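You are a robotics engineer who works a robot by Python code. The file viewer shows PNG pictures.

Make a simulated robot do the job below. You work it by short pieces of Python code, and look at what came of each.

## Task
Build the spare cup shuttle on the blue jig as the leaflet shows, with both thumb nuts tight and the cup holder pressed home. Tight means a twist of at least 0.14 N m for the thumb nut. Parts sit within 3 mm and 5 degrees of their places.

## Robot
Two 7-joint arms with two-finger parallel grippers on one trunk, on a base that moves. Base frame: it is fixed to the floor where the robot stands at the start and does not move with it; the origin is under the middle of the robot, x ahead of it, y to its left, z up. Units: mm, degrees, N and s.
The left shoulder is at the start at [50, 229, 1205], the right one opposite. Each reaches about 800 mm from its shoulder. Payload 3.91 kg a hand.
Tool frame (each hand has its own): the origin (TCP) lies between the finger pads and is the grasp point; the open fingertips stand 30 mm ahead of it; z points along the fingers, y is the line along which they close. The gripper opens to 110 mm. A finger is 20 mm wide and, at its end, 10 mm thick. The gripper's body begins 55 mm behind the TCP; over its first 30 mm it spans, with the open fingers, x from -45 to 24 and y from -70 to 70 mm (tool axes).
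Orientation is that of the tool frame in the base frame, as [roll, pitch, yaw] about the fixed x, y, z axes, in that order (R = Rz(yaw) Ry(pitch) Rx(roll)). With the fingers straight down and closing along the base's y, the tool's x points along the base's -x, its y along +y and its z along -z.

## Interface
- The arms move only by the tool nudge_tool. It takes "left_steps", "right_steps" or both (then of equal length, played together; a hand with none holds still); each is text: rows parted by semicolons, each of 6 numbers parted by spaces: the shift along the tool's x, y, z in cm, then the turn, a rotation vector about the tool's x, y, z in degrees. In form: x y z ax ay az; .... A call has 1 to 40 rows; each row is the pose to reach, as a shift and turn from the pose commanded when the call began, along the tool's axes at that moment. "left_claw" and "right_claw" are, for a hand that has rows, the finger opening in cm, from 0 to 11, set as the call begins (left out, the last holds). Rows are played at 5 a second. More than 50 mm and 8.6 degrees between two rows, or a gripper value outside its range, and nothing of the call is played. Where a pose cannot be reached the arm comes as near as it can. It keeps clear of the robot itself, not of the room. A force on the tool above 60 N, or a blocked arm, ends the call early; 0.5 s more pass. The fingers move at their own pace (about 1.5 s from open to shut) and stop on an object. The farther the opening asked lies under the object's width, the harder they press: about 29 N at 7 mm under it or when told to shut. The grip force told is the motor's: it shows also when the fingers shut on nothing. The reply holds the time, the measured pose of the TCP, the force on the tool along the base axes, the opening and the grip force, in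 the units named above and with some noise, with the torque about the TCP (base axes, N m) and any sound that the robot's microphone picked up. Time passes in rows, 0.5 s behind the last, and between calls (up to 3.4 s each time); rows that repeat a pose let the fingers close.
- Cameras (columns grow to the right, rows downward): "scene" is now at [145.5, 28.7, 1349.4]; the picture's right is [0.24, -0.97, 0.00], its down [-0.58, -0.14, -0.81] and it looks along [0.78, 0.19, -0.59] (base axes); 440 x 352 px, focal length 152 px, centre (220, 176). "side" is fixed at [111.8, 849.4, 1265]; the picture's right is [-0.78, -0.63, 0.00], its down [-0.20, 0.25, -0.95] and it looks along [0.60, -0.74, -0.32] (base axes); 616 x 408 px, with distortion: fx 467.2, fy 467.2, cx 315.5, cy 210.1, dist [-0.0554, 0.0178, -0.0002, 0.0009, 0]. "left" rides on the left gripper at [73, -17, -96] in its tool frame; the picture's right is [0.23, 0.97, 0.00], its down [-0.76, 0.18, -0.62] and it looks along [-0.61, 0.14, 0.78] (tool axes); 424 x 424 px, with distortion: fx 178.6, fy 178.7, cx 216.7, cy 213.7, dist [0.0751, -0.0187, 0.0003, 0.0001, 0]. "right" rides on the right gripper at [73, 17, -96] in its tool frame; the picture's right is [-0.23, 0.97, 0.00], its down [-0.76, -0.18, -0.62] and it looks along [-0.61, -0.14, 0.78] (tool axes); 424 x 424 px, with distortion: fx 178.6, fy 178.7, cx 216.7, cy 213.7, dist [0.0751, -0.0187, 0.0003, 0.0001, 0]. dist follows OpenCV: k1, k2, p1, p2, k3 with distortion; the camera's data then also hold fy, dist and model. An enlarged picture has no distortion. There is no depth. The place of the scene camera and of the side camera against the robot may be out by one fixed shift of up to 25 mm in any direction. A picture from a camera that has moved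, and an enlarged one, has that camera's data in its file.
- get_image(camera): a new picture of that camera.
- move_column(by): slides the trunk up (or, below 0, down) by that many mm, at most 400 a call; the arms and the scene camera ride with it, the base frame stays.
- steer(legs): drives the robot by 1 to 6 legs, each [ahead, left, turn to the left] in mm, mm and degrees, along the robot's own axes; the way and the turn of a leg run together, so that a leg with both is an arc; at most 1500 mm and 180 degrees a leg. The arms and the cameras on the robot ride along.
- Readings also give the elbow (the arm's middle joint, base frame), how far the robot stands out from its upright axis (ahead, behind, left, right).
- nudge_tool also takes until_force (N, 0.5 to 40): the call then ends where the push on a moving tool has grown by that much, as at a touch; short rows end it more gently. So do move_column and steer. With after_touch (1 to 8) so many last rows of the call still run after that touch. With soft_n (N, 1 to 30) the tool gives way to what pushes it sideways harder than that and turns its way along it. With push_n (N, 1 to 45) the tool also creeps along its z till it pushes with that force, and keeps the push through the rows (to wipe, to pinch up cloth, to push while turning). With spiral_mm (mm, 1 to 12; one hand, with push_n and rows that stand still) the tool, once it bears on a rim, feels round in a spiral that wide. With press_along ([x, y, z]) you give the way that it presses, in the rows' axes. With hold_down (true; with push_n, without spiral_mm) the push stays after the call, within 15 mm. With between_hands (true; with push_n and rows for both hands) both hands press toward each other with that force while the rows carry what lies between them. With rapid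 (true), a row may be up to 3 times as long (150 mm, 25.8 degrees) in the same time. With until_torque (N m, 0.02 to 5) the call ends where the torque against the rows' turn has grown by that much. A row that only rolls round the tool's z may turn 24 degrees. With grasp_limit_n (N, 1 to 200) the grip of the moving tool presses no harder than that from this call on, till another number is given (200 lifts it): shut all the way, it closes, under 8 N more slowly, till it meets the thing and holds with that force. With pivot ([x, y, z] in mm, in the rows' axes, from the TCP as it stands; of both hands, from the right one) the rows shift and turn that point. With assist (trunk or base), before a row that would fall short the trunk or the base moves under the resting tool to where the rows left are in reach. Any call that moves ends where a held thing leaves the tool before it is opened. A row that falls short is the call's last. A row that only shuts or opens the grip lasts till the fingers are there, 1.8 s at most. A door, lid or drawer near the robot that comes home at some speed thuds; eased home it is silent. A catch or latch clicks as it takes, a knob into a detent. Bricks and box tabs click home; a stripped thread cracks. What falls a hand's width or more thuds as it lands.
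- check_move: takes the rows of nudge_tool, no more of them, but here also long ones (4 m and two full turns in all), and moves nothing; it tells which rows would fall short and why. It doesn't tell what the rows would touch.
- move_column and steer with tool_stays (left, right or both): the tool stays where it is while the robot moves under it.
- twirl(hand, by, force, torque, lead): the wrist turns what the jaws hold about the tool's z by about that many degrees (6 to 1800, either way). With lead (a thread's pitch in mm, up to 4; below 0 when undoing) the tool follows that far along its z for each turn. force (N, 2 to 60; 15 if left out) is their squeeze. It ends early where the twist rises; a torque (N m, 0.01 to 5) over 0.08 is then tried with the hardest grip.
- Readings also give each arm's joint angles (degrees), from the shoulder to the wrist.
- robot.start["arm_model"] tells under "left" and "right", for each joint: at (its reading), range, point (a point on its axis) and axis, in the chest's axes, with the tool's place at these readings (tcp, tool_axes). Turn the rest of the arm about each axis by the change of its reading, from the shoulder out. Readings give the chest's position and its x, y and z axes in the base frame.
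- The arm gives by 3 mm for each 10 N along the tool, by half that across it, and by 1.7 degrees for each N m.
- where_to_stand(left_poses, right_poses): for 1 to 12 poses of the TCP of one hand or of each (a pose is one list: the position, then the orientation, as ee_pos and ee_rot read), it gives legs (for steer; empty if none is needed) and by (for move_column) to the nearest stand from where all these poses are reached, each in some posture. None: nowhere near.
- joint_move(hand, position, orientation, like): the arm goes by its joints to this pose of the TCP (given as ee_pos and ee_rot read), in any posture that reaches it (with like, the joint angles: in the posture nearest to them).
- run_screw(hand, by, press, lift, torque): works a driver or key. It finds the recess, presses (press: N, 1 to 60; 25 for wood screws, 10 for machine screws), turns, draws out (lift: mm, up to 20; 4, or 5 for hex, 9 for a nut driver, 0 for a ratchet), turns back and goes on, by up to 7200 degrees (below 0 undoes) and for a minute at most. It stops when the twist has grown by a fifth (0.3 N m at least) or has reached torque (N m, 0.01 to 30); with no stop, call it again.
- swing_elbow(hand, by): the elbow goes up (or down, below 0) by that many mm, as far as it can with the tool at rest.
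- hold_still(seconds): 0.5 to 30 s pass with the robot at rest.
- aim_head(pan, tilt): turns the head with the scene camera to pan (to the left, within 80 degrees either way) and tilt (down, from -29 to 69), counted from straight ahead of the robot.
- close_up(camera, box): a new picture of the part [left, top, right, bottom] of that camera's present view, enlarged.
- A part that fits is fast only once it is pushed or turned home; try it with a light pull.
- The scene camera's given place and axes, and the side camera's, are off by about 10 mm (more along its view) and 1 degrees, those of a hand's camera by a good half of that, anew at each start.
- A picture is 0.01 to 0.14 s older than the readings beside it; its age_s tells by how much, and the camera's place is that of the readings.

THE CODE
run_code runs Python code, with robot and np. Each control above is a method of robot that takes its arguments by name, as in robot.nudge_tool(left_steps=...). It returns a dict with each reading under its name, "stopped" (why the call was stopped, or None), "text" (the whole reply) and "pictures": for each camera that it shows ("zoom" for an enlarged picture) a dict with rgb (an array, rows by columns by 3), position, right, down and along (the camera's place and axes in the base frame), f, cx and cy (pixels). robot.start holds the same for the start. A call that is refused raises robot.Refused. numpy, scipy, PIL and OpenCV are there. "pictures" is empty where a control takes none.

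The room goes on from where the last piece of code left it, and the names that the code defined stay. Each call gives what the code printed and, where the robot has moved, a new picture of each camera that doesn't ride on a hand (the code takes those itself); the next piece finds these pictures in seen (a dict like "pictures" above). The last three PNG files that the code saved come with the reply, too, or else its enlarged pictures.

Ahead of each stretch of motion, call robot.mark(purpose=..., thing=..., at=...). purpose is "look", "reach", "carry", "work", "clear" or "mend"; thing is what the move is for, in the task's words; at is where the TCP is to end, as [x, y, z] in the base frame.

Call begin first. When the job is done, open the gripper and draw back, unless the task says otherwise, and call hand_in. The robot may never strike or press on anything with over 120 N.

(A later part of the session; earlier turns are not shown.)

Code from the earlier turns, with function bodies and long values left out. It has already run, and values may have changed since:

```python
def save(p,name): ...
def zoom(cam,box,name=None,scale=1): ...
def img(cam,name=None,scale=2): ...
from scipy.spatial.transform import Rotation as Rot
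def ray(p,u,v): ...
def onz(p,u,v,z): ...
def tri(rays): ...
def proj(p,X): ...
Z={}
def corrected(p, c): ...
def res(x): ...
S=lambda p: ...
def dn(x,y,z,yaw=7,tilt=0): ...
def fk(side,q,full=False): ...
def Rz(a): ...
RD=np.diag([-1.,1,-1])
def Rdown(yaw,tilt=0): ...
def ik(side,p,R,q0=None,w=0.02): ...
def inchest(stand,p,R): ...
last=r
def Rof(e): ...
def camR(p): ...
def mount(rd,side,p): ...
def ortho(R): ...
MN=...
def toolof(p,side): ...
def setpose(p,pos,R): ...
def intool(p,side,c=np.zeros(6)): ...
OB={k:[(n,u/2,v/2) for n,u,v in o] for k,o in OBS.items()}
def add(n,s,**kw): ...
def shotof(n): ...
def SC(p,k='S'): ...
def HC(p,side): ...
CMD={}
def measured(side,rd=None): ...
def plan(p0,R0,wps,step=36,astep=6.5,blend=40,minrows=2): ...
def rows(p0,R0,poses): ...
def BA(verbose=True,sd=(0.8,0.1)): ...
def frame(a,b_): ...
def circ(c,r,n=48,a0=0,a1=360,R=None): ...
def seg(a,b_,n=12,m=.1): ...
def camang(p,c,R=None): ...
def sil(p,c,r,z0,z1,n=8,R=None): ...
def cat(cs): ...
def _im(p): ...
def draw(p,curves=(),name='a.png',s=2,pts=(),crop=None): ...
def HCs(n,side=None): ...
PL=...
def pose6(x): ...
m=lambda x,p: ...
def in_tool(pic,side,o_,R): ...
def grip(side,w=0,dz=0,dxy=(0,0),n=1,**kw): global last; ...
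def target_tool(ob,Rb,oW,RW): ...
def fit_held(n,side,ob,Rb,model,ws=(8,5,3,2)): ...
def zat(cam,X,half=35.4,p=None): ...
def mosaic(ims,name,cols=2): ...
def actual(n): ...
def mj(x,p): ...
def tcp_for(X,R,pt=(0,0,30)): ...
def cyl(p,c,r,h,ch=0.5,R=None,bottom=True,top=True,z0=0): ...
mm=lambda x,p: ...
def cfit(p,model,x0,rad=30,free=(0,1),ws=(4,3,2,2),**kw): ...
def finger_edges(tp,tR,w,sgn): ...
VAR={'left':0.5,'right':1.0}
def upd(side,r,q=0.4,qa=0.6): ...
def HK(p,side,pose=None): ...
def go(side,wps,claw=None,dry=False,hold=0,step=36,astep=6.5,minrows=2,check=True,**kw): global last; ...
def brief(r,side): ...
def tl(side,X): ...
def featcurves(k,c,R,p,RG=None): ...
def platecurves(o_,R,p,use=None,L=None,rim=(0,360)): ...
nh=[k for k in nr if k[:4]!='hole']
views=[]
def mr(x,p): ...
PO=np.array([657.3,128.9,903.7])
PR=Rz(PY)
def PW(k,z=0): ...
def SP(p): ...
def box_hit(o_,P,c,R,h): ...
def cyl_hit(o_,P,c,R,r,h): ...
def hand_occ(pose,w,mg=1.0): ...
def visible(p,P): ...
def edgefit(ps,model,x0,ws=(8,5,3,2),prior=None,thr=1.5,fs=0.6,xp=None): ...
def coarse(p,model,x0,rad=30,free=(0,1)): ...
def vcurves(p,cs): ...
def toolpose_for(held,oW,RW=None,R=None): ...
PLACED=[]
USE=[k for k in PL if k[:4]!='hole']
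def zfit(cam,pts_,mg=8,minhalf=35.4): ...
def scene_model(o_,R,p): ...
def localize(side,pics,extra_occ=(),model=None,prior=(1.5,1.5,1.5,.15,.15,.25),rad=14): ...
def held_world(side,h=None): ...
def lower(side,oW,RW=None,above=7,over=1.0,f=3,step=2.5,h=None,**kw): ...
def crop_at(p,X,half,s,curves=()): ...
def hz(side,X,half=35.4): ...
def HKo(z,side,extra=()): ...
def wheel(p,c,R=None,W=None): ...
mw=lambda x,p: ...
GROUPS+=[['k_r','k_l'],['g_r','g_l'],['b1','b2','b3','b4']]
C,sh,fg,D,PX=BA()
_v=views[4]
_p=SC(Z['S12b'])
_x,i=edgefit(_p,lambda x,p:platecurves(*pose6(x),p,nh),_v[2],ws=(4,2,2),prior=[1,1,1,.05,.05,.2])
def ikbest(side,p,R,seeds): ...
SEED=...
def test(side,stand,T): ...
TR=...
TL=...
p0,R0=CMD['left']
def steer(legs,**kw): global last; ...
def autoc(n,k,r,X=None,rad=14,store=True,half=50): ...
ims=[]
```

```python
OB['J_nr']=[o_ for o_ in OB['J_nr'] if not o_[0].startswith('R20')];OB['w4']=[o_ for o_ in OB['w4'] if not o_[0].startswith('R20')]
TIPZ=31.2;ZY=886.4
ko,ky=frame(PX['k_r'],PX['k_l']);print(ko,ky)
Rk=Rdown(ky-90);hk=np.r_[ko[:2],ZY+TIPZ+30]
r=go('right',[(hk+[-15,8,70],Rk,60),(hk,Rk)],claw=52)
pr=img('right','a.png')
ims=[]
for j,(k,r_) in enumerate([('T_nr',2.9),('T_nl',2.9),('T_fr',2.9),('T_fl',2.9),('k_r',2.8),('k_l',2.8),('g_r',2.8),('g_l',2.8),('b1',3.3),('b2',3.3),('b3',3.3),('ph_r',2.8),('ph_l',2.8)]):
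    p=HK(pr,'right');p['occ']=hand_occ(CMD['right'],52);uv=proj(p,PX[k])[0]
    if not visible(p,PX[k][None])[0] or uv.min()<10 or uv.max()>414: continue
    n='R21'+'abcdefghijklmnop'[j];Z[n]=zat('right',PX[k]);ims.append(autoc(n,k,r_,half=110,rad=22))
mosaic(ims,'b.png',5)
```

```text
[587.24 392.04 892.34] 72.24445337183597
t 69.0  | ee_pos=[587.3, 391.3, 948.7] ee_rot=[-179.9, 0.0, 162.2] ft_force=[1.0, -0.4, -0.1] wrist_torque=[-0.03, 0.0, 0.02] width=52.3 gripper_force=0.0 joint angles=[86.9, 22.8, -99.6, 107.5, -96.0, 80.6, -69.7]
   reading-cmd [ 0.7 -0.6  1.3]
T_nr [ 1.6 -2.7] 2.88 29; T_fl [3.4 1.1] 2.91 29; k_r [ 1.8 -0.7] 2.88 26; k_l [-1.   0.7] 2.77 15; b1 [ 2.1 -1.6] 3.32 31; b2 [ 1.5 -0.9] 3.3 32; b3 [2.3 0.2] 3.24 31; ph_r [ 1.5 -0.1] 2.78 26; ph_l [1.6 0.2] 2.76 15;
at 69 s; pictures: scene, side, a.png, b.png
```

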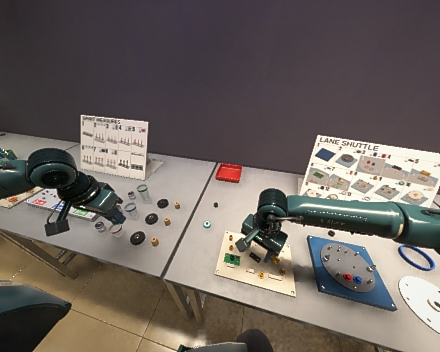

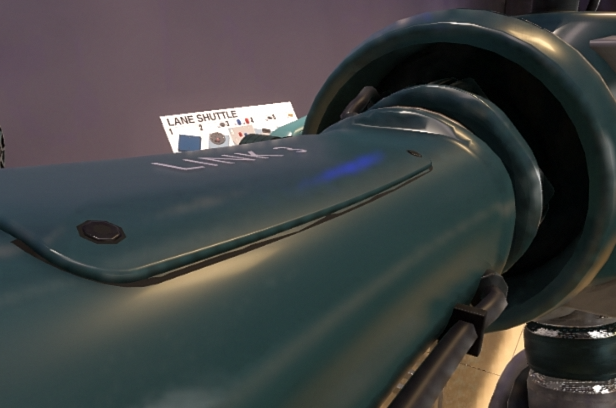

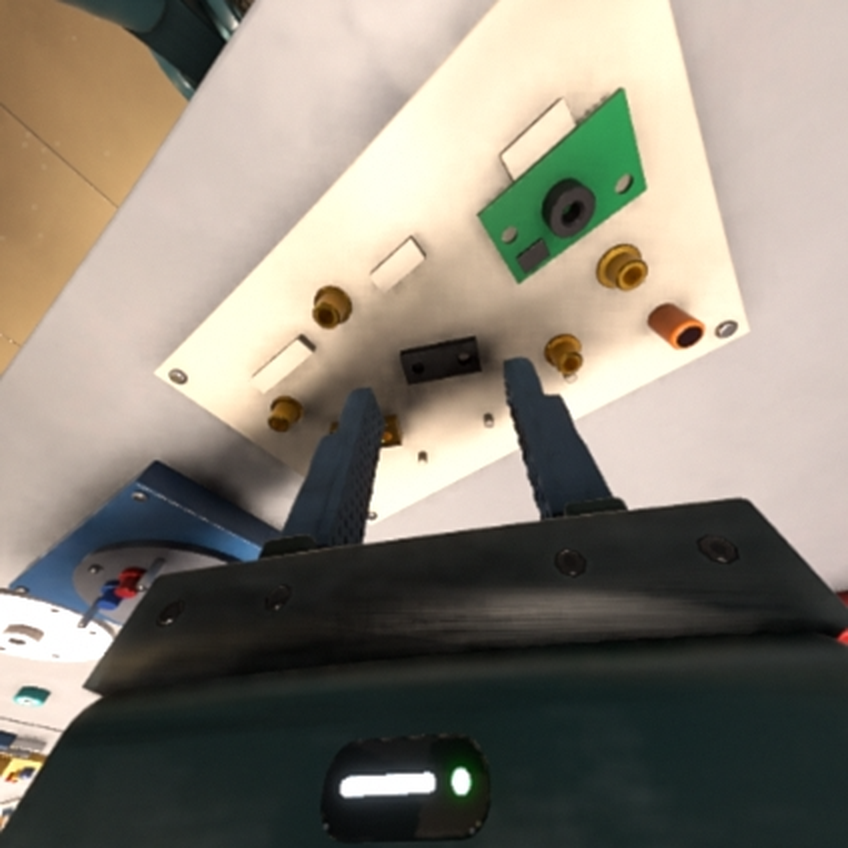

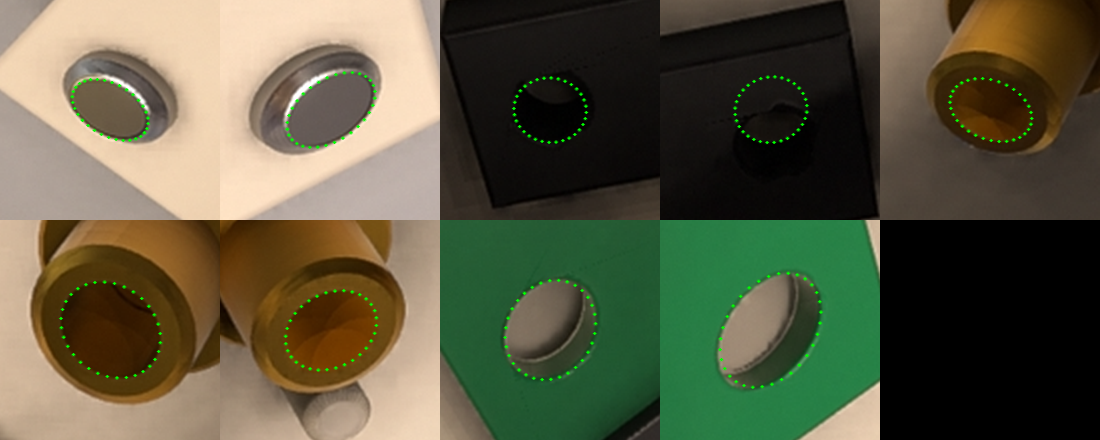

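```python
for k in ('k_l','k_r'): OB[k]=[o_ for o_ in OB[k] if not o_[0].startswith('R21')]
def usecmd(prefix,side):
    tp,tR=CMD[side];t,Rm_=MN[side]
    for n in list(Z):
        if n.startswith(prefix): Z[n]=setpose(Z[n],tp+tR@t,tR@Rm_)
print(toolof(Z['R21a'],'right')[0],CMD['right'][0]);usecmd('R21','right')
C,sh,fg,D,PX=BA()
for k in ['k_r','k_l','g_r','g_l','b1','b2','b3','b4','orange','ph_r','ph_l','sock','T_nr','Pn','Pf','tp1']: print(k,PX[k].round(1),end='; ')
CMD['right']=actual('R21a')
def block(p,c,R,L=38,Wd=15,h=6,hr=2.8,holes=True):
    # origin at bottom centre; local y is the long axis
    W=lambda a:np.array(c)+R@np.array(a,float);a,b_=Wd/2,L/2;cam=R.T@(p['position']-np.array(c));cs=[]
    K=[(-a,-b_),(a,-b_),(a,b_),(-a,b_)];N=[(0,-1),(1,0),(0,1),(-1,0)]
    for j in range(4):
        u,v=K[j],K[(j+1)%4];n_=16 if j%2 else 10;cs.append(seg(W([*u,h]),W([*v,h]),n_))
        if (cam[0]-u[0])*N[j][0]+(cam[1]-u[1])*N[j][1]>30: cs.append(seg(W([*u,0]),W([*v,0]),n_))
    if holes: cs+=[circ(W([0,s*10.96,h]),hr,20,R=R) for s in (-1,1)]
    return cs
def boost(p,g=.55):
    q=dict(p);a=np.asarray(p['rgb']).astype(float);q['rgb']=(255*(a/a.max())**g).astype(np.uint8);q.pop('_g',None);return q
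zk=hz('right',ko);p=HKo(zk,'right')
mb=lambda x,p:block(p,[x[0],x[1],ZY],Rz(x[2]),x[3],x[4],x[5])
x,i=cfit(p,mb,[*ko[:2],ky-90,38,15,6],rad=15,ws=(6,4,2,2),thr=.8,prior=[9,9,9,3,3,.3]);print('\n',x,i)
draw(boost(p),mb(x,p),'a.png',2);xk=x
```

```text
[588.51 391.51 949.17] [587.69 391.61 948.5 ]
cost 73.3744533345052 266
[[  1.18  -5.06  11.47   0.09  -0.55   0.35]
 [ -2.3   -4.17  -1.95   0.75  -0.09  -0.52]
 [ -1.61   5.68   7.18  -0.05  -0.28   0.26]
 [  5.31 -10.33 -26.79  -1.05   0.51  -0.51]] [ 1.59  4.33 17.53] [ 9.52 29.93]
{'C0': [0.02, -0.09, 0.01, -0.01, 0.02, 0.01], 'C1': [0.01, -0.02, -0.07, -0.03, 0.01, 0.01], 'C18': [0.06, -0.03, -0.02, 0.02, -0.01, -0.03], 'L0': [-0.58, -0.44, 0.37, 0.07, -0.06, 0.05], 'L1': [1.19, -0.14, -1.11, 0.02, 0.12, 0.08], 'L2': [-0.27, 0.25, -0.01, -0.05, -0.0, 0.01], 'L6': [0.19, 0.39, -0.06, -0.06, -0.03, -0.16], 'L9': [-0.19, -0.18, -0.75, 0.03, 0.01, 0.03], 'R0': [-0.17, -0.06, -0.25, 0.01, 0.02, 0.02], 'R20': [-0.29, -0.07, 0.12, 0.0, 0.0, -0.0], 'R21': [-0.12, -0.69, 0.71, 0.05, -0.05, 0.03]}
k_r [583.4 382.  893. ]; k_l [590.3 402.9 893. ]; g_r [600.5 325.6 895. ]; g_l [608.7 345.9 895. ]; b1 [571.7 308.6 901.5]; b2 [541.8 365.1 901.6]; b3 [611.6 442.6 901.6]; b4 [587.9 472.4 901.6]; orange [618.8 484.1 908.2]; ph_r [554.5 440.  893.8]; ph_l [561.2 479.1 891.2]; sock [557.1 459.5 902.8]; T_nr [532.1 277.  888.6]; Pn [598.3 121.6 907.2]; Pf [717.  136.1 907.2]; tp1 [595.6 -44.2 882.9]; 
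 [587.21 393.08 -18.29  37.47  15.55   6.47] {'inl': 89, 'tot': 108, 'rms': 0.33}
at 69 s; pictures: a.png
```

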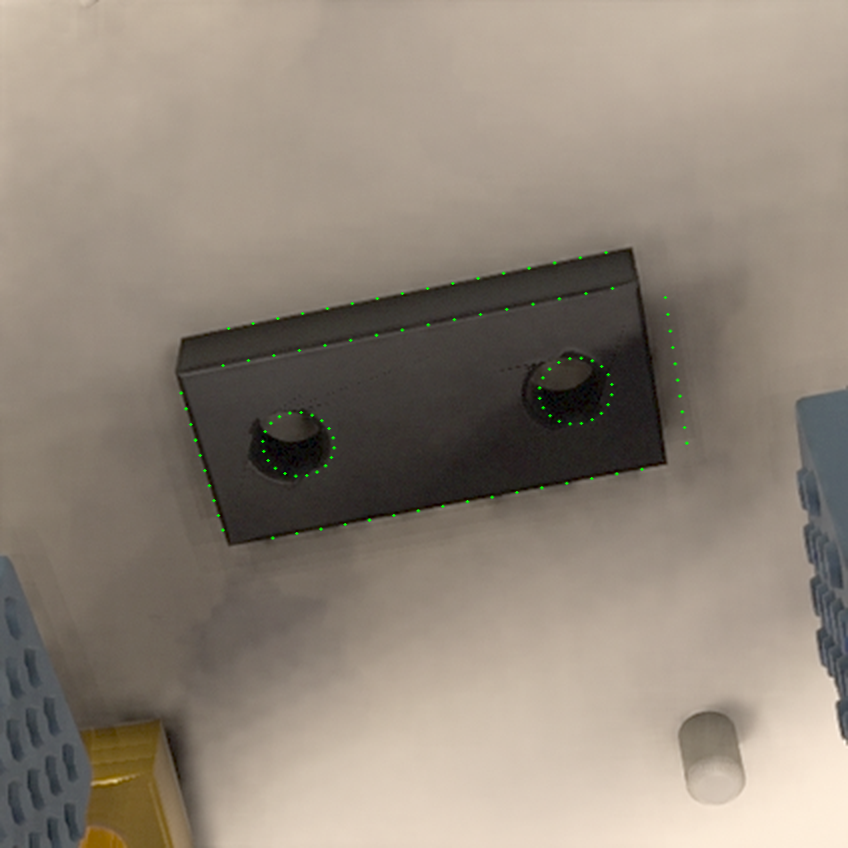

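```python
ZY=886.9
mb=lambda x,p:block(p,[x[0],x[1],ZY],Rz(x[2]),x[3],x[4],x[5],3.2)
x,i=cfit(p,mb,[587,392.2,-18.3,35.5,15.5,6],rad=8,ws=(5,3,2,2),thr=.8,prior=[9,9,9,3,3,.2]);print(x,i)
BL,BW=x[3],x[4];xk=x[:3]
def pick_block(xk,h,clear=1.3):
    mb=lambda x,p:block(p,[x[0],x[1],ZY],Rz(x[2]),BL,BW,h,3.2)
    R=Rdown(xk[2]);g=np.r_[xk[:2],ZY+TIPZ+clear]
    go('right',[(g+[0,0,14],R,7),(g,R)],step=15,claw=45)
    z=hz('right',[*xk[:2],ZY+h],42);p=HKo(z,'right');x,i=cfit(p,mb,xk,rad=20,thr=.8);e=tl('right',[*x[:2],ZY]);print(x,i,e)
    ims=[draw(boost(p),mb(x,p),None,1)];mosaic(ims,'a.png')
    assert i['inl']>55 and abs(e[1])<2.5 and abs(e[0])<3
    grip('right',0,dxy=(CMD['right'][1]@[0,e[1],0])[:2],n=2)
    z=hz('right',[*xk[:2],ZY+h],42);p=HKo(z,'right');x,i=cfit(p,mb,x,rad=12,thr=.8);e=tl('right',[*x[:2],ZY]);print(x,i,e)
    ims.append(draw(boost(p),mb(x,p),None,1));mosaic(ims,'a.png')
    return dict(o=e,R=CMD['right'][1].T@Rz(x[2]))
held=pick_block(xk,6)
```

```text
[586.76 392.38 -18.29  35.67  15.53   6.33] {'inl': 88, 'tot': 108, 'rms': 0.33}
t 69.9  | ee_pos=[586.5, 391.6, 920.8] ee_rot=[179.9, 0.4, 161.7] ft_force=[0.0, 0.6, 0.4] wrist_torque=[-0.03, -0.03, -0.01] width=45.4 gripper_force=0.0 joint angles=[84.7, 22.1, -102.5, 106.3, -99.3, 77.6, -68.8]
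   reading-cmd [ 0.2 -0.2  1.5]
[586.54 392.21 -18.06] {'inl': 92, 'tot': 108, 'rms': 0.53} [ 0.36 -0.2  33.19]
t 70.9  | ee_pos=[586.5, 391.7, 920.9] ee_rot=[179.8, 0.4, 161.7] ft_force=[0.3, 0.5, 1.2] wrist_torque=[-0.02, 0.04, 0.06] width=34.9 gripper_force=28.9 joint angles=[84.7, 22.1, -102.5, 106.3, -99.3, 77.6, -68.8]
[586.94 391.89 -18.64] {'inl': 56, 'tot': 88, 'rms': 0.41} [-0.12 -0.18 33.19]
at 71 s; pictures: scene, side, a.png
```

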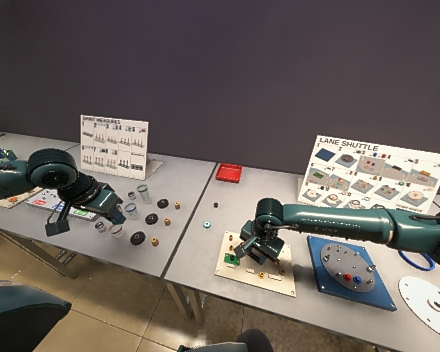

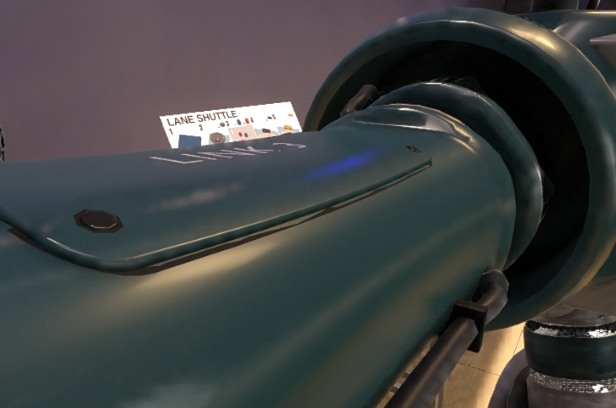

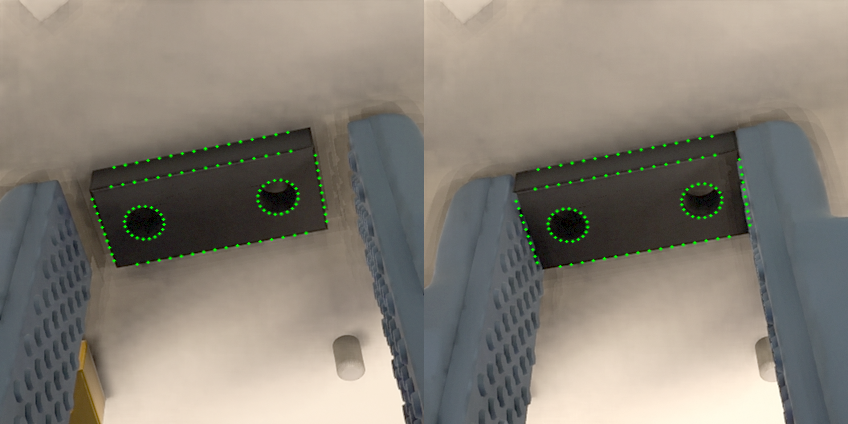

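```python
def carry(side,oW,RW=None,R=None,lift=60,zsafe=None,h=None,via=None,**kw):
    h=h or held;p0,R0=CMD[side];t1,R1=toolpose_for(h,oW,RW,R if RW is None else None)
    zs=(zsafe or PO[2]+31+22)+(t1[2]-oW[2])
    a=np.r_[p0[:2],max(zs,p0[2]+25)];b_=np.r_[t1[:2],max(zs,t1[2]+20)]
    w=[(a,R0,40)]+(via or [])+[(b_,R1,18),(t1,R1)]
    return go(side,w,**kw)
def scene_model(o_,R,p):
    cs=platecurves(o_,R,p,USE)
    for f in EXTRA: cs+=f(o_,R,p)
    return cs
EXTRA=[lambda o_,R,p:sum([cyl(p,o_+R@[*PL[k],0],6,13.8,.8,R,bottom=False,z0=5) for k in ('ringB','ringR')],[])]
def check_hover(side,target,hmodel,hocc,near=(),h=None,fit=(0,1,2),thr=.8,name='a.png',bst=False):
    """localize on the plate, refit the held part (tool x, y, yaw), report its offset"""
    h=h or held;oh,Rh=held_world(side,h)
    za=zfit(side,circ(PO,70)[0]);zb=zfit(side,np.vstack([cat(hmodel(HK(za,side),oh,Rh))[0],target]+list(near)),mg=10)
    pa,pb=localize(side,[za,zb],hocc(oh,Rh));oh,Rh=held_world(side,h)
    ph=HKo(zb,side);md=lambda x,p:hmodel(p,oh+[x[0],x[1],0],Rz(x[2])@Rh)
    x,i=cfit(ph,md,[0,0,0],rad=8,thr=thr,prior=[2,2,2 if 2 in fit else .001]);print('held refit',x,i)
    tp,tR=CMD[side];h['o']=tR.T@(oh+[x[0],x[1],0]-tp);h['R']=tR.T@Rz(x[2])@Rh;oh,Rh=held_world(side,h)
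    print('held rel target',PR.T@(oh-target),'rot',Rot.from_matrix(PR.T@Rh).as_euler('xyz',degrees=True))
    B=boost if bst else (lambda p:p)
    mosaic([draw(B(pa),vcurves(pa,scene_model(PO,PR,pa)),None,1),draw(B(pb),vcurves(pb,scene_model(PO,PR,pb))+vcurves(ph,hmodel(ph,oh,Rh)),None,1)],name,2)
    return pa,pb
tgt=PW((39.88,0))
robot.mark(purpose='carry',thing='black block',at=(tgt+[0,0,33]).round().tolist())
r=carry('right',tgt+[0,0,20],PR)
mblk=lambda p,c,R:block(p,c,R,BL,BW,6,3.2);oblk=lambda c,R:[('b',c+R[:,2]*3,R,[8.3,18.3,3.5])]
pa,pb=check_hover('right',tgt,mblk,oblk,bst=True)
```

```text
t 73.9  | ee_pos=[695.4, 134.0, 956.8] ee_rot=[-179.9, 0.2, -172.7] ft_force=[0.0, -0.1, -0.2] wrist_torque=[-0.02, 0.01, 0.0] width=34.9 gripper_force=28.7 joint angles=[88.6, 59.2, -99.3, 99.8, -92.8, 79.7, -139.4]
   reading-cmd [-0.5 -0.  -0. ]
localize: shift [-1.1  -0.65 -0.91] rot [-0.1  -0.08  0.03] {'inl': 347, 'tot': 378, 'rms': 0.39}
held refit [-0.06 -0.14 -0.05] {'inl': 66, 'tot': 88, 'rms': 0.59}
held rel target [-1.48 -0.74 19.07] rot [-0.18 -0.15 -0.02]
at 74 s; pictures: scene, side, a.png
```

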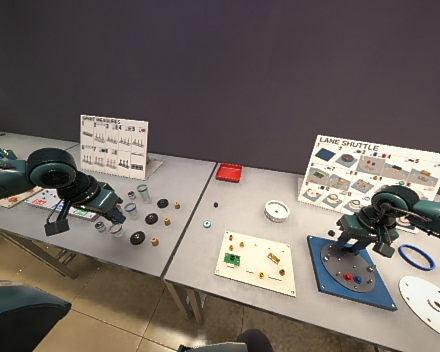

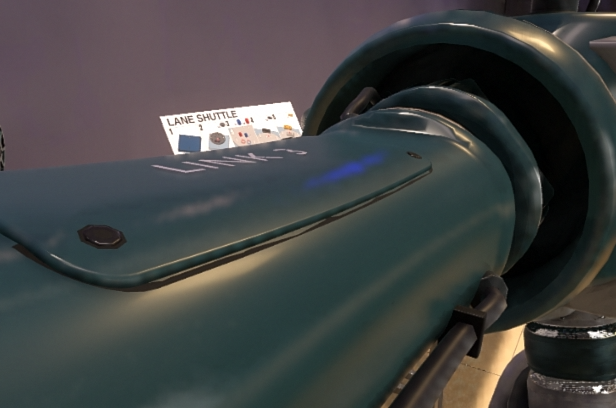

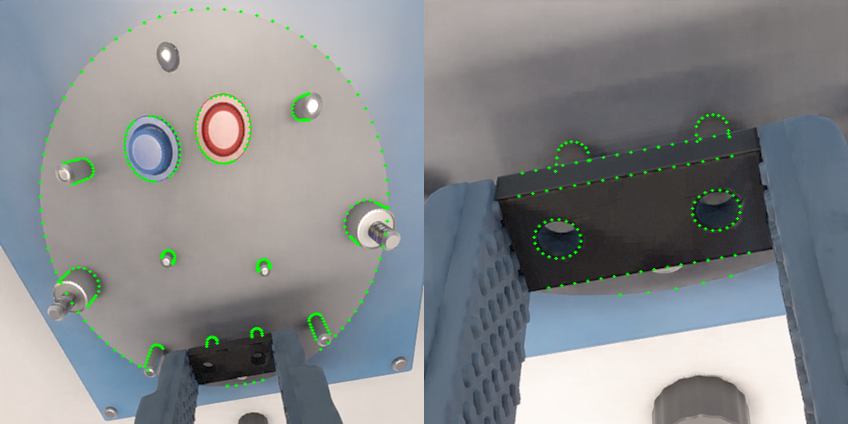

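```python
def check_seat(side,target,hmodel,hocc,h=None,name='a.png',bst=False):
    h=h or held;oh,Rh=held_world(side,h)
    za=zfit(side,circ(PO,70)[0]);zb=zfit(side,cat(hmodel(HK(za,side),oh,Rh))[0],mg=14)
    pa,pb=localize(side,[za,zb],hocc(oh,Rh),rad=20);oh,Rh=held_world(side,h)
    print('held rel target',PR.T@(oh-target),'rot',Rot.from_matrix(PR.T@Rh).as_euler('xyz',degrees=True))
    B=boost if bst else (lambda p:p);ph=HKo(zb,side)
    mosaic([draw(B(pa),vcurves(pa,scene_model(PO,PR,pa)),None,1),draw(B(pb),vcurves(ph,hmodel(ph,oh,Rh)),None,1)],name,2)
    return oh,Rh
r=lower('right',tgt,PR,above=16.5,over=.8,f=6,step=3)
oh,Rh=check_seat('right',tgt,mblk,oblk,bst=True)
```

```text
t 75.5 STOP: stopped in row 6 (right hand): the force on the tool changed by as much as was asked; the commanded pose now lies on the row's line, as far along as the tool got | ee_pos=[697.7, 135.5, 950.2] ee_rot=[179.7, 0.2, -172.7] ft_force=[-0.5, -0.5, 0.3] wrist_torque=[-0.04, 0.0, -0.03] width=34.9 gripper_force=29.5 joint angles=[87.8, 58.8, -99.2, 99.0, -92.8, 78.9, -139.7]
localize: shift [-0.31  0.48 -0.58] rot [ 0.15 -0.23 -0.08] {'inl': 339, 'tot': 370, 'rms': 0.39}
held rel target [ 0.32  0.91 13.53] rot [ 0.12 -0.25 -0.08]
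at 76 s; pictures: scene, side, a.png
```

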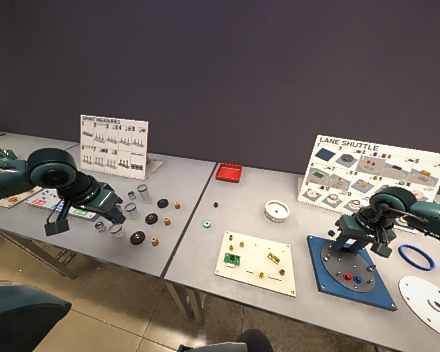

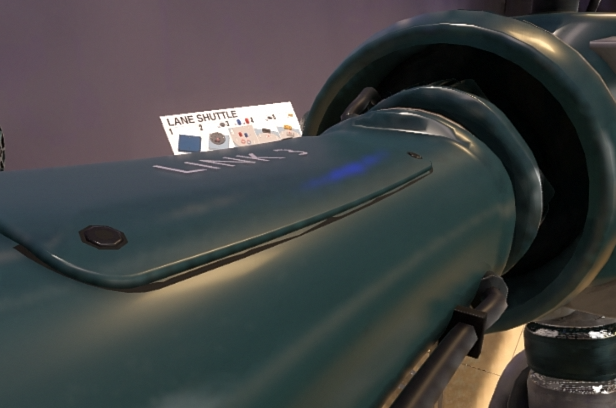

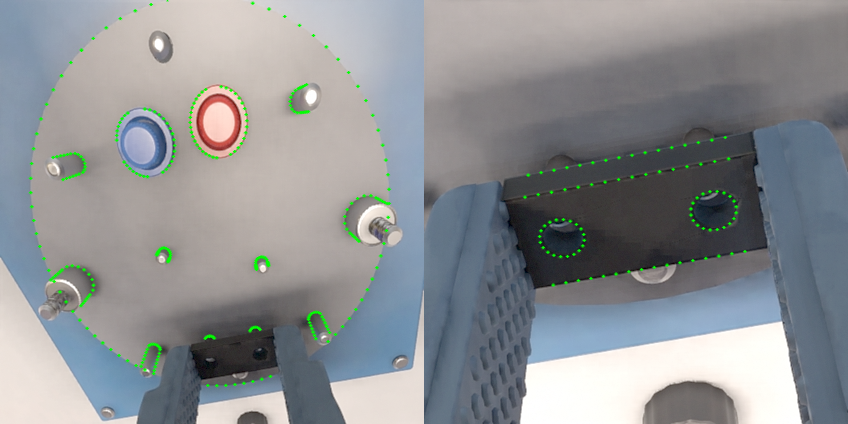

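```python
z=hz('right',oh+[0,0,3]);p=HK(z,'right')
cs=[circ(PW(k,14),1.3,16) for k in ('mp_r','mp_l')]+sum([featcurves(k,PW(k),PR,p) for k in ('mp_r','mp_l')],[])+[circ(oh+Rh@[0,s*10.96,0],2.75,24) for s in(-1,1)]
mosaic([draw(boost(p,.45),[],None,3,crop=(150,350,1150,850)),draw(boost(p,.45),cs,None,3,crop=(150,350,1150,850))],'a.png',1)
print(last['right_ft_force'])
```

```text
[-0.5, -0.5, 0.3]
at 76 s; pictures: a.png
```

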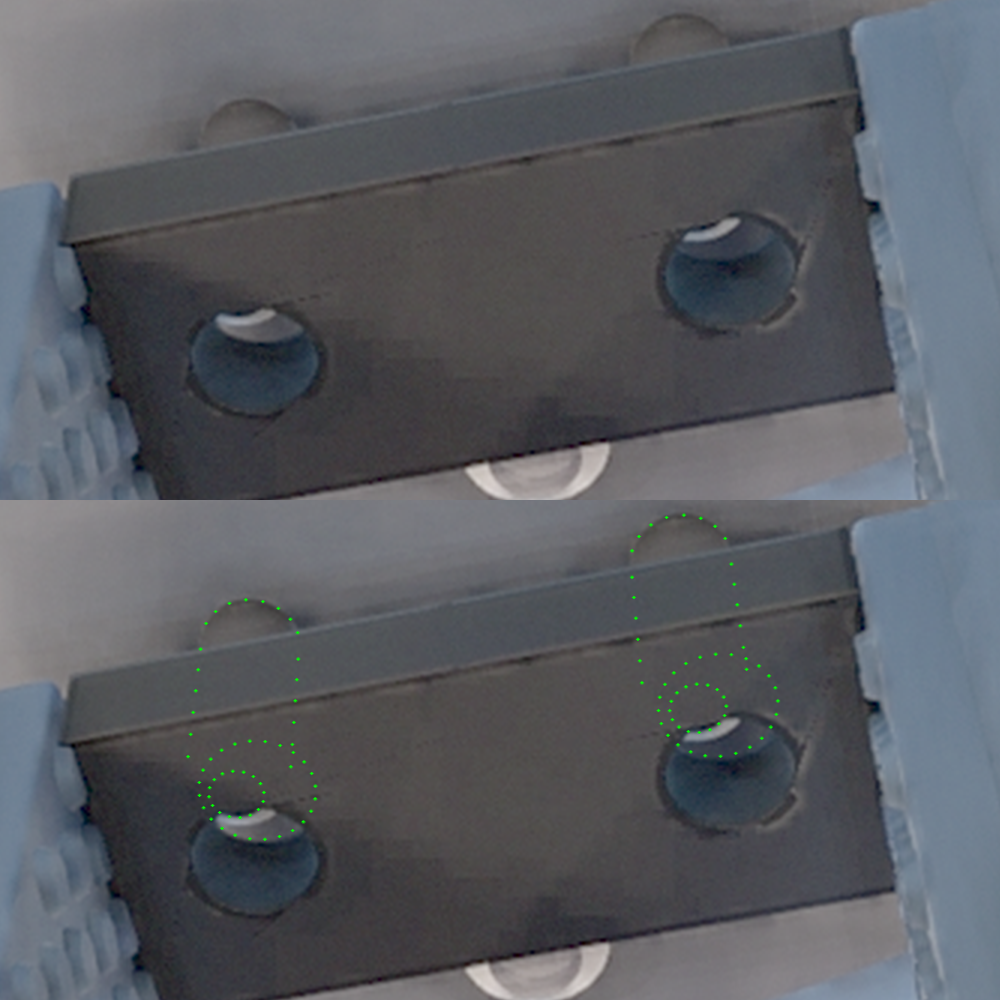

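```python
r=lower('right',tgt,PR,above=13.6,over=.8,f=9,step=2)
oh,Rh=check_seat('right',tgt,mblk,oblk,bst=True)
```

```text
t 77.8  | ee_pos=[697.2, 134.3, 936.8] ee_rot=[179.9, -0.3, -172.7] ft_force=[-0.2, 0.9, 2.8] wrist_torque=[-0.07, -0.05, -0.04] width=34.9 gripper_force=29.4 joint angles=[86.3, 58.3, -99.7, 98.1, -93.5, 77.7, -139.9]
   reading-cmd [0.5 0.2 1.1]
localize: shift [-0.19 -0.23  0.58] rot [ 0.14  0.25 -0.04] {'inl': 296, 'tot': 315, 'rms': 0.32}
held rel target [-0.31 -0.07 -0.01] rot [ 0.19  0.35 -0.08]
at 78 s; pictures: scene, side, a.png
```

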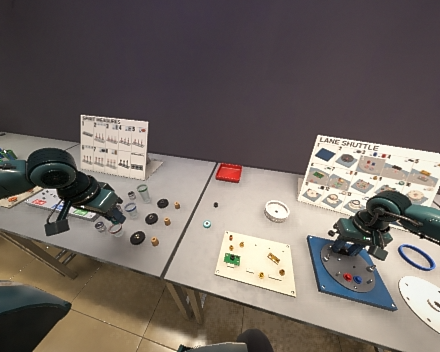

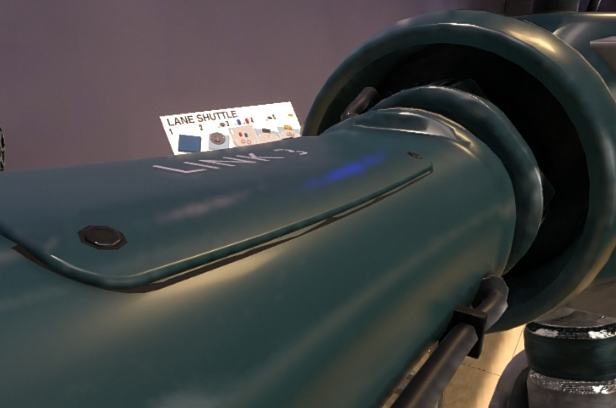

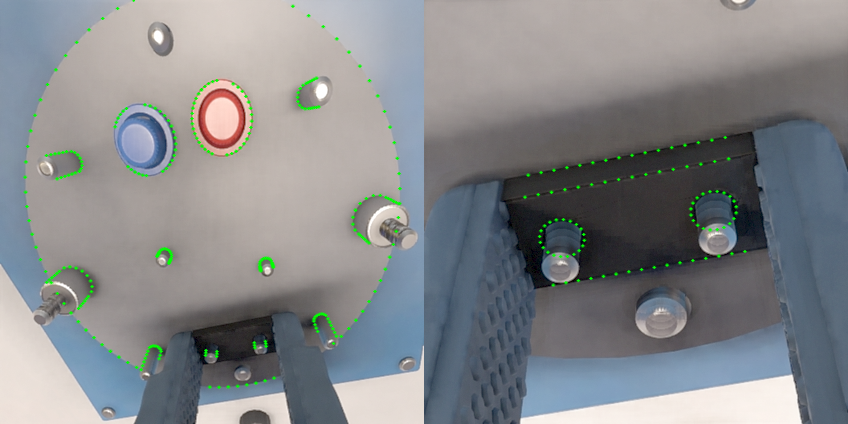

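```python
def travel(side,t1,R1,claw=None,lift=None,ztop=None,via=None,**kw):
    p0,R0=CMD[side];zs=ztop or PO[2]+31+22+TIPZ
    a=np.r_[p0[:2],max(zs,p0[2]+25)];b_=np.r_[t1[:2],max(zs-15,t1[2]+20)]
    return go(side,[(a,R0,lift or 22)]+(via or [])+[(b_,R1,40),(np.array(t1),R1)],claw=claw,**kw)
robot.mark(purpose='clear',thing='black block',at=(CMD['right'][0]+[0,0,50]).round().tolist())
r=grip('right',43,dz=.5,n=1)
PLACED.append(('b',PW((39.88,0),3),PR,[8.2,18.2,3.3]));USE=[k for k in USE if k[:2]!='mp']
go_,gy_=frame(PX['g_r'],PX['g_l']);Rk=Rdown(gy_-90);hk=np.r_[go_[:2],ZY+TIPZ+30]
robot.mark(purpose='reach',thing='brass block',at=[*go_[:2].round().tolist(),920])
r=travel('right',hk,Rk)
p=HKo(hz('right',go_),'right')
mb=lambda x,p:block(p,[x[0],x[1],ZY],Rz(x[2]),x[3],x[4],x[5],3.0)
x,i=cfit(p,mb,[*go_[:2],gy_-90,BL,BW,8],rad=20,ws=(5,3,2,2),prior=[9,9,9,3,3,.2]);print(x,i);xk=x[:3]
draw(p,mb(x,p),'a.png',2);
```

```text
t 78.3  | ee_pos=[697.2, 133.4, 936.0] ee_rot=[179.9, -0.3, -172.7] ft_force=[-1.1, 0.2, 0.8] wrist_torque=[-0.01, 0.0, -0.02] width=42.7 gripper_force=0.1 joint angles=[86.2, 58.3, -99.8, 98.2, -93.6, 77.6, -139.9]
t 80.9  | ee_pos=[605.9, 335.9, 946.7] ee_rot=[-179.6, 0.1, 158.3] ft_force=[0.0, -0.3, -0.2] wrist_torque=[-0.03, 0.03, 0.0] width=42.7 gripper_force=0.2 joint angles=[85.9, 32.9, -99.1, 110.7, -97.3, 80.9, -72.5]
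   reading-cmd [ 1.3  0.1 -0.8]
[604.3  335.41 -21.68  35.88  15.54   8.56] {'inl': 91, 'tot': 108, 'rms': 0.33}
at 81 s; pictures: scene, side, a.png
```

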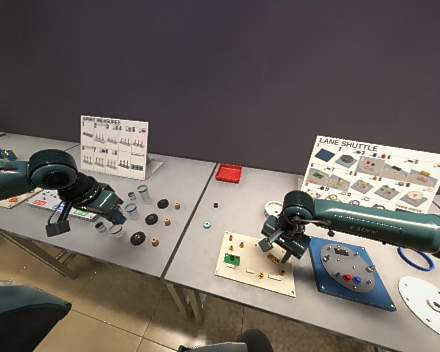

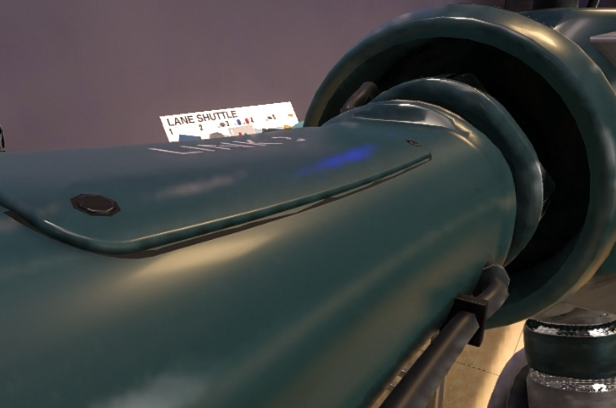

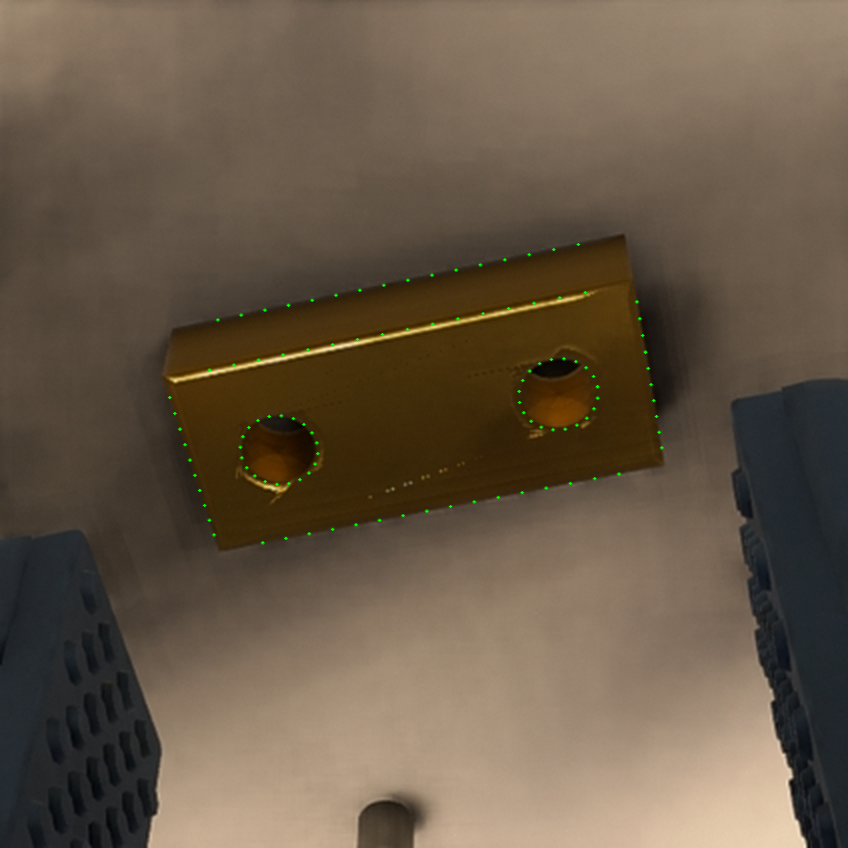

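```python
pegs=[]
for (u,v),(u2,v2) in zip([(134,405),(248,414),(360,422)],[(505,122),(319,242),(116,376)]):
    X,e=tri([ray(HCs('L0tray'),u/2,v/2),ray(SC(Z['S18b']),u2/2,v2/2)]);pegs.append(X);print(X,np.round(e,2),'in block frame',Rz(-xk[2])@(X-[*xk[:2],ZY]))
pegs.append(onz(SC(Z['S18a']),437/2,208/2,pegs[0][2]));print(pegs[-1],'b3',PX['b3'])
```

```text
[639.89 307.99 894.1 ] [0.67 0.67] in block frame [ 43.2  -12.32   7.2 ]
[634.36 352.63 894.6 ] [0.65 0.65] in block frame [21.57 27.11  7.7 ]
[629.18 396.84 894.38] [0.65 0.65] in block frame [ 0.42 66.28  7.48]
[625.55 440.59 894.1 ] b3 [611.6  442.6  901.59]
at 81 s; pictures: none, as the robot has not moved
```

```python
held=pick_block(xk,8.3,clear=1.5)
tgt=PW((39.88,0),6.1)
robot.mark(purpose='carry',thing='brass block',at=(tgt+[0,0,33]).round().tolist())
r=carry('right',PW((39.88,0),18.5),PR,hold=2)
mblk=lambda p,c,R:block(p,c,R,BL,BW,8.3,3.0);oblk=lambda c,R:[('b',c+R[:,2]*4.15,R,[8.3,18.3,4.6])]
pa,pb=check_hover('right',tgt,mblk,oblk,name='b.png')
```

```text
t 81.9  | ee_pos=[604.7, 334.6, 919.9] ee_rot=[179.9, -0.4, 158.2] ft_force=[-0.3, 0.0, -0.7] wrist_torque=[-0.01, -0.02, 0.0] width=44.7 gripper_force=0.1 joint angles=[82.9, 32.9, -100.8, 109.6, -100.6, 78.1, -72.9]
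   reading-cmd [ 0.8 -0.6  0.1]
[604.35 335.8  -21.45] {'inl': 71, 'tot': 108, 'rms': 0.31} [ 0.45  0.47 32.75]
t 82.7  | ee_pos=[605.3, 334.7, 919.5] ee_rot=[179.9, -0.4, 158.2] ft_force=[0.0, 0.3, -0.1] wrist_torque=[0.04, 0.05, -0.01] width=34.5 gripper_force=29.3 joint angles=[82.9, 32.7, -100.8, 109.5, -100.5, 78.1, -72.9]
[604.52 335.1  -21.85] {'inl': 73, 'tot': 88, 'rms': 0.37} [ 0.04 -0.58 32.75]
t 85.4  | ee_pos=[696.4, 133.3, 954.3] ee_rot=[179.7, 0.0, -173.1] ft_force=[-0.2, -0.1, -1.4] wrist_torque=[-0.03, -0.02, -0.01] width=34.5 gripper_force=28.8 joint angles=[87.0, 59.1, -98.1, 99.4, -93.2, 79.7, -139.2]
   reading-cmd [ 0.  -0.8 -0.5]
localize: shift [-1.7   0.22 -1.47] rot [-0.06 -0.09 -0.09] {'inl': 327, 'tot': 364, 'rms': 0.39}
held refit [-0.01  0.21 -0.1 ] {'inl': 47, 'tot': 88, 'rms': 0.38}
held rel target [-1.61  0.21 10.62] rot [ 0.07 -0.15 -0.35]
at 85 s; pictures: scene, side, a.png, b.png
```

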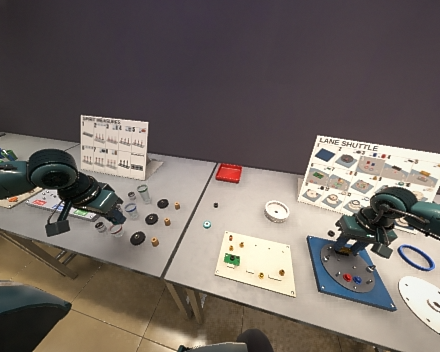

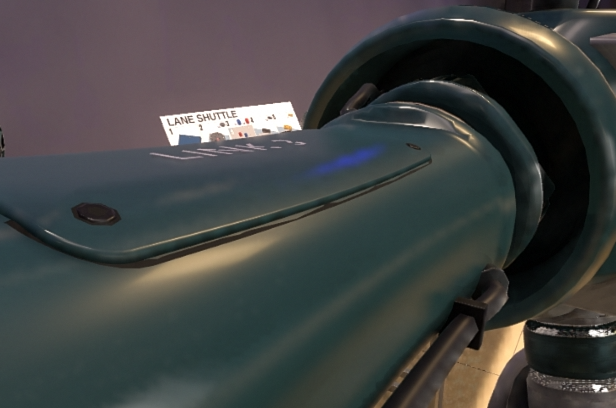

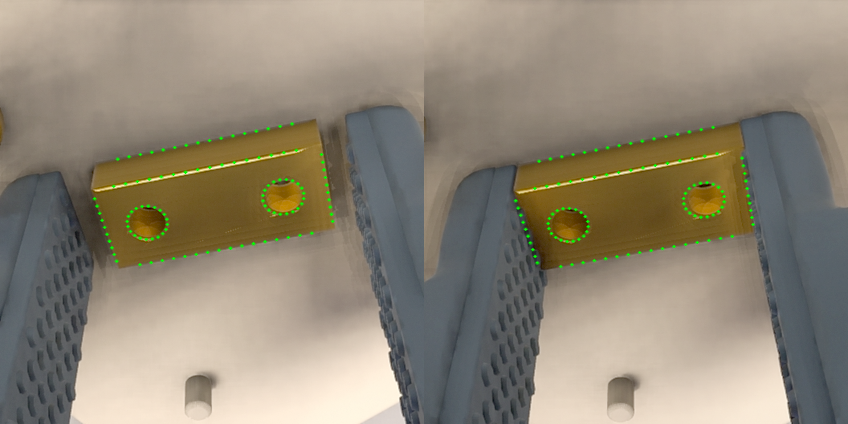

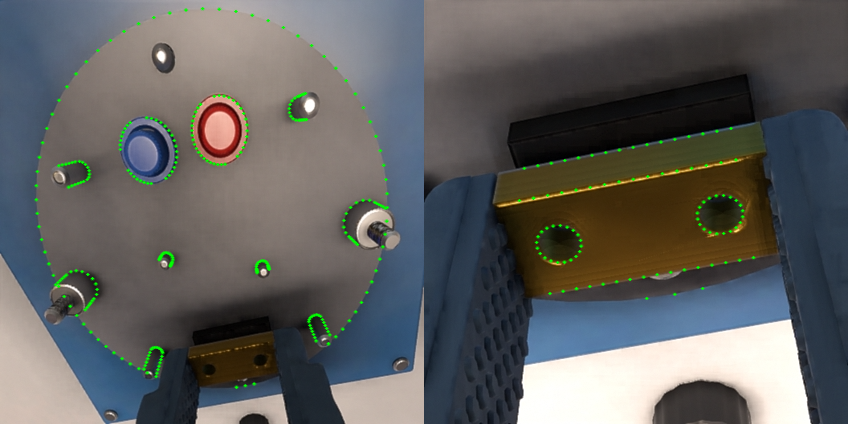

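```python
r=lower('right',tgt,PR,above=9.8,over=.8,f=9,step=2)
oh,Rh=check_seat('right',tgt,mblk,oblk)
```

```text
t 87.4  | ee_pos=[697.7, 134.3, 942.8] ee_rot=[179.7, -0.2, -172.6] ft_force=[-0.5, -0.7, -1.2] wrist_torque=[-0.03, 0.0, -0.01] width=34.5 gripper_force=29.0 joint angles=[85.8, 58.5, -98.4, 98.4, -93.8, 78.4, -140.0]
   reading-cmd [1.7 0.  1.4]
localize: shift [-0.01  0.13  0.6 ] rot [ 0.06 -0.22  0.15] {'inl': 278, 'tot': 299, 'rms': 0.33}
held rel target [0.45 0.16 0.06] rot [ 0.1  -0.23  0.19]
at 87 s; pictures: scene, side, a.png
```

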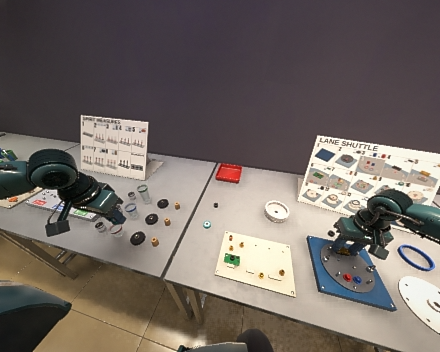

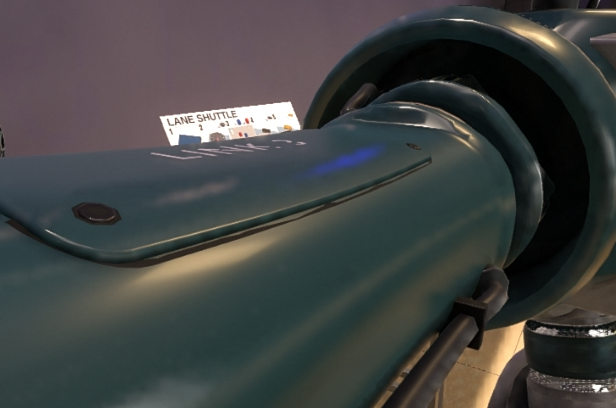

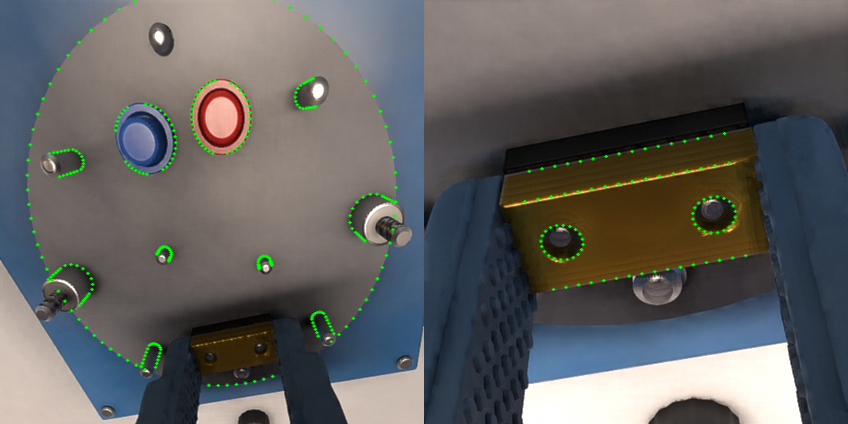

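```python
robot.mark(purpose='clear',thing='brass block',at=(CMD['right'][0]+[0,0,50]).round().tolist())
r=grip('right',43,dz=0,n=1)
PLACED.append(('b',PW((39.88,0),10.2),PR,[8.2,18.2,4.5]))
PC=dict(a=15.5,b=24.9,t=3.,sr=7.5,sh=10.)
def pcb(p,c,R,G=None,sock=True):
    G=G or PC;W=lambda a:np.array(c)+R@np.array(a,float);a,b_,t=G['a'],G['b'],G['t'];cam=R.T@(p['position']-np.array(c));cs=[]
    K=[(-a,-b_),(a,-b_),(a,b_),(-a,b_)];N=[(0,-1),(1,0),(0,1),(-1,0)]
    for j in range(4):
        u,v=K[j],K[(j+1)%4];n_=20 if j%2 else 14;cs.append(seg(W([*u,t]),W([*v,t]),n_,.05))
    cs+=[circ(W([*PL[k],t]),2.8,20,R=R) for k in ('sp_r','sp_l')]
    if sock: cs+=cyl(p,W([0,0,t]),G['sr'],G['sh'],.4,R)
    return cs
RP=Rz(7.5)@Rot.from_euler('y',12,degrees=True).as_matrix()
cP=(PX['pc_nr']+PX['pc_nl']+PX['pc_fl']+PX['pc_fr'])/4-RP[:,2]*3
Rg=RP@RD;gP=cP+RP@[-3,0,TIPZ+.2]
robot.mark(purpose='reach',thing='circuit board',at=gP.round().tolist())
p0,R0=CMD['right'];hP=gP+RP[:,2]*30
r=go('right',[(p0+[0,0,48],R0,22),(hP+[5,-10,25],Rg,40),(hP,Rg)])
z=hz('right',cP+[0,0,4],45);p=HKo(z,'right')
def mp(x,p):
    G=dict(a=x[6],b=x[7],t=3.,sr=x[8],sh=x[9]);c,R=pose6(x);p['occ']=p['occ0']+[('c',c+R[:,2]*3,R,G['sr']-.3,G['sh']-.5)];return pcb(p,c,R,G)
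p['occ0']=p['occ']
x0=np.r_[cP,Rot.from_matrix(RP).as_euler('xyz',degrees=True),15.5,24.9,7.5,10]
x,i=cfit(p,mp,x0,rad=20,ws=(6,4,2,2),prior=[5,5,.3,1,1,3,1,.3,1,1]);print(x0,'\n',x,i)
draw(p,vcurves(p,mp(x,p)),'a.png',2);
```

```text
t 88.0  | ee_pos=[697.7, 134.3, 942.8] ee_rot=[179.7, -0.1, -172.6] ft_force=[-0.4, 0.2, 0.1] wrist_torque=[0.01, -0.01, 0.01] width=43.0 gripper_force=0.0 joint angles=[85.8, 58.5, -98.4, 98.4, -93.8, 78.4, -140.0]
t 91.3  | ee_pos=[564.7, 460.6, 950.9] ee_rot=[-179.8, -12.1, -172.6] ft_force=[-0.5, 0.2, 1.1] wrist_torque=[0.04, -0.01, 0.03] width=43.0 gripper_force=0.2 joint angles=[84.2, 9.3, -96.3, 91.9, -83.8, 84.8, -98.3]
   reading-cmd [ 1.7  0.4 -0.1]
[553.74 459.34 890.4   -0.    12.     7.5   15.5   24.9    7.5   10.  ] 
 [553.91 459.91 890.52   0.1   12.6    7.4   15.92  24.94   7.48  10.44] {'inl': 137, 'tot': 142, 'rms': 0.26}
at 91 s; pictures: scene, side, a.png
```

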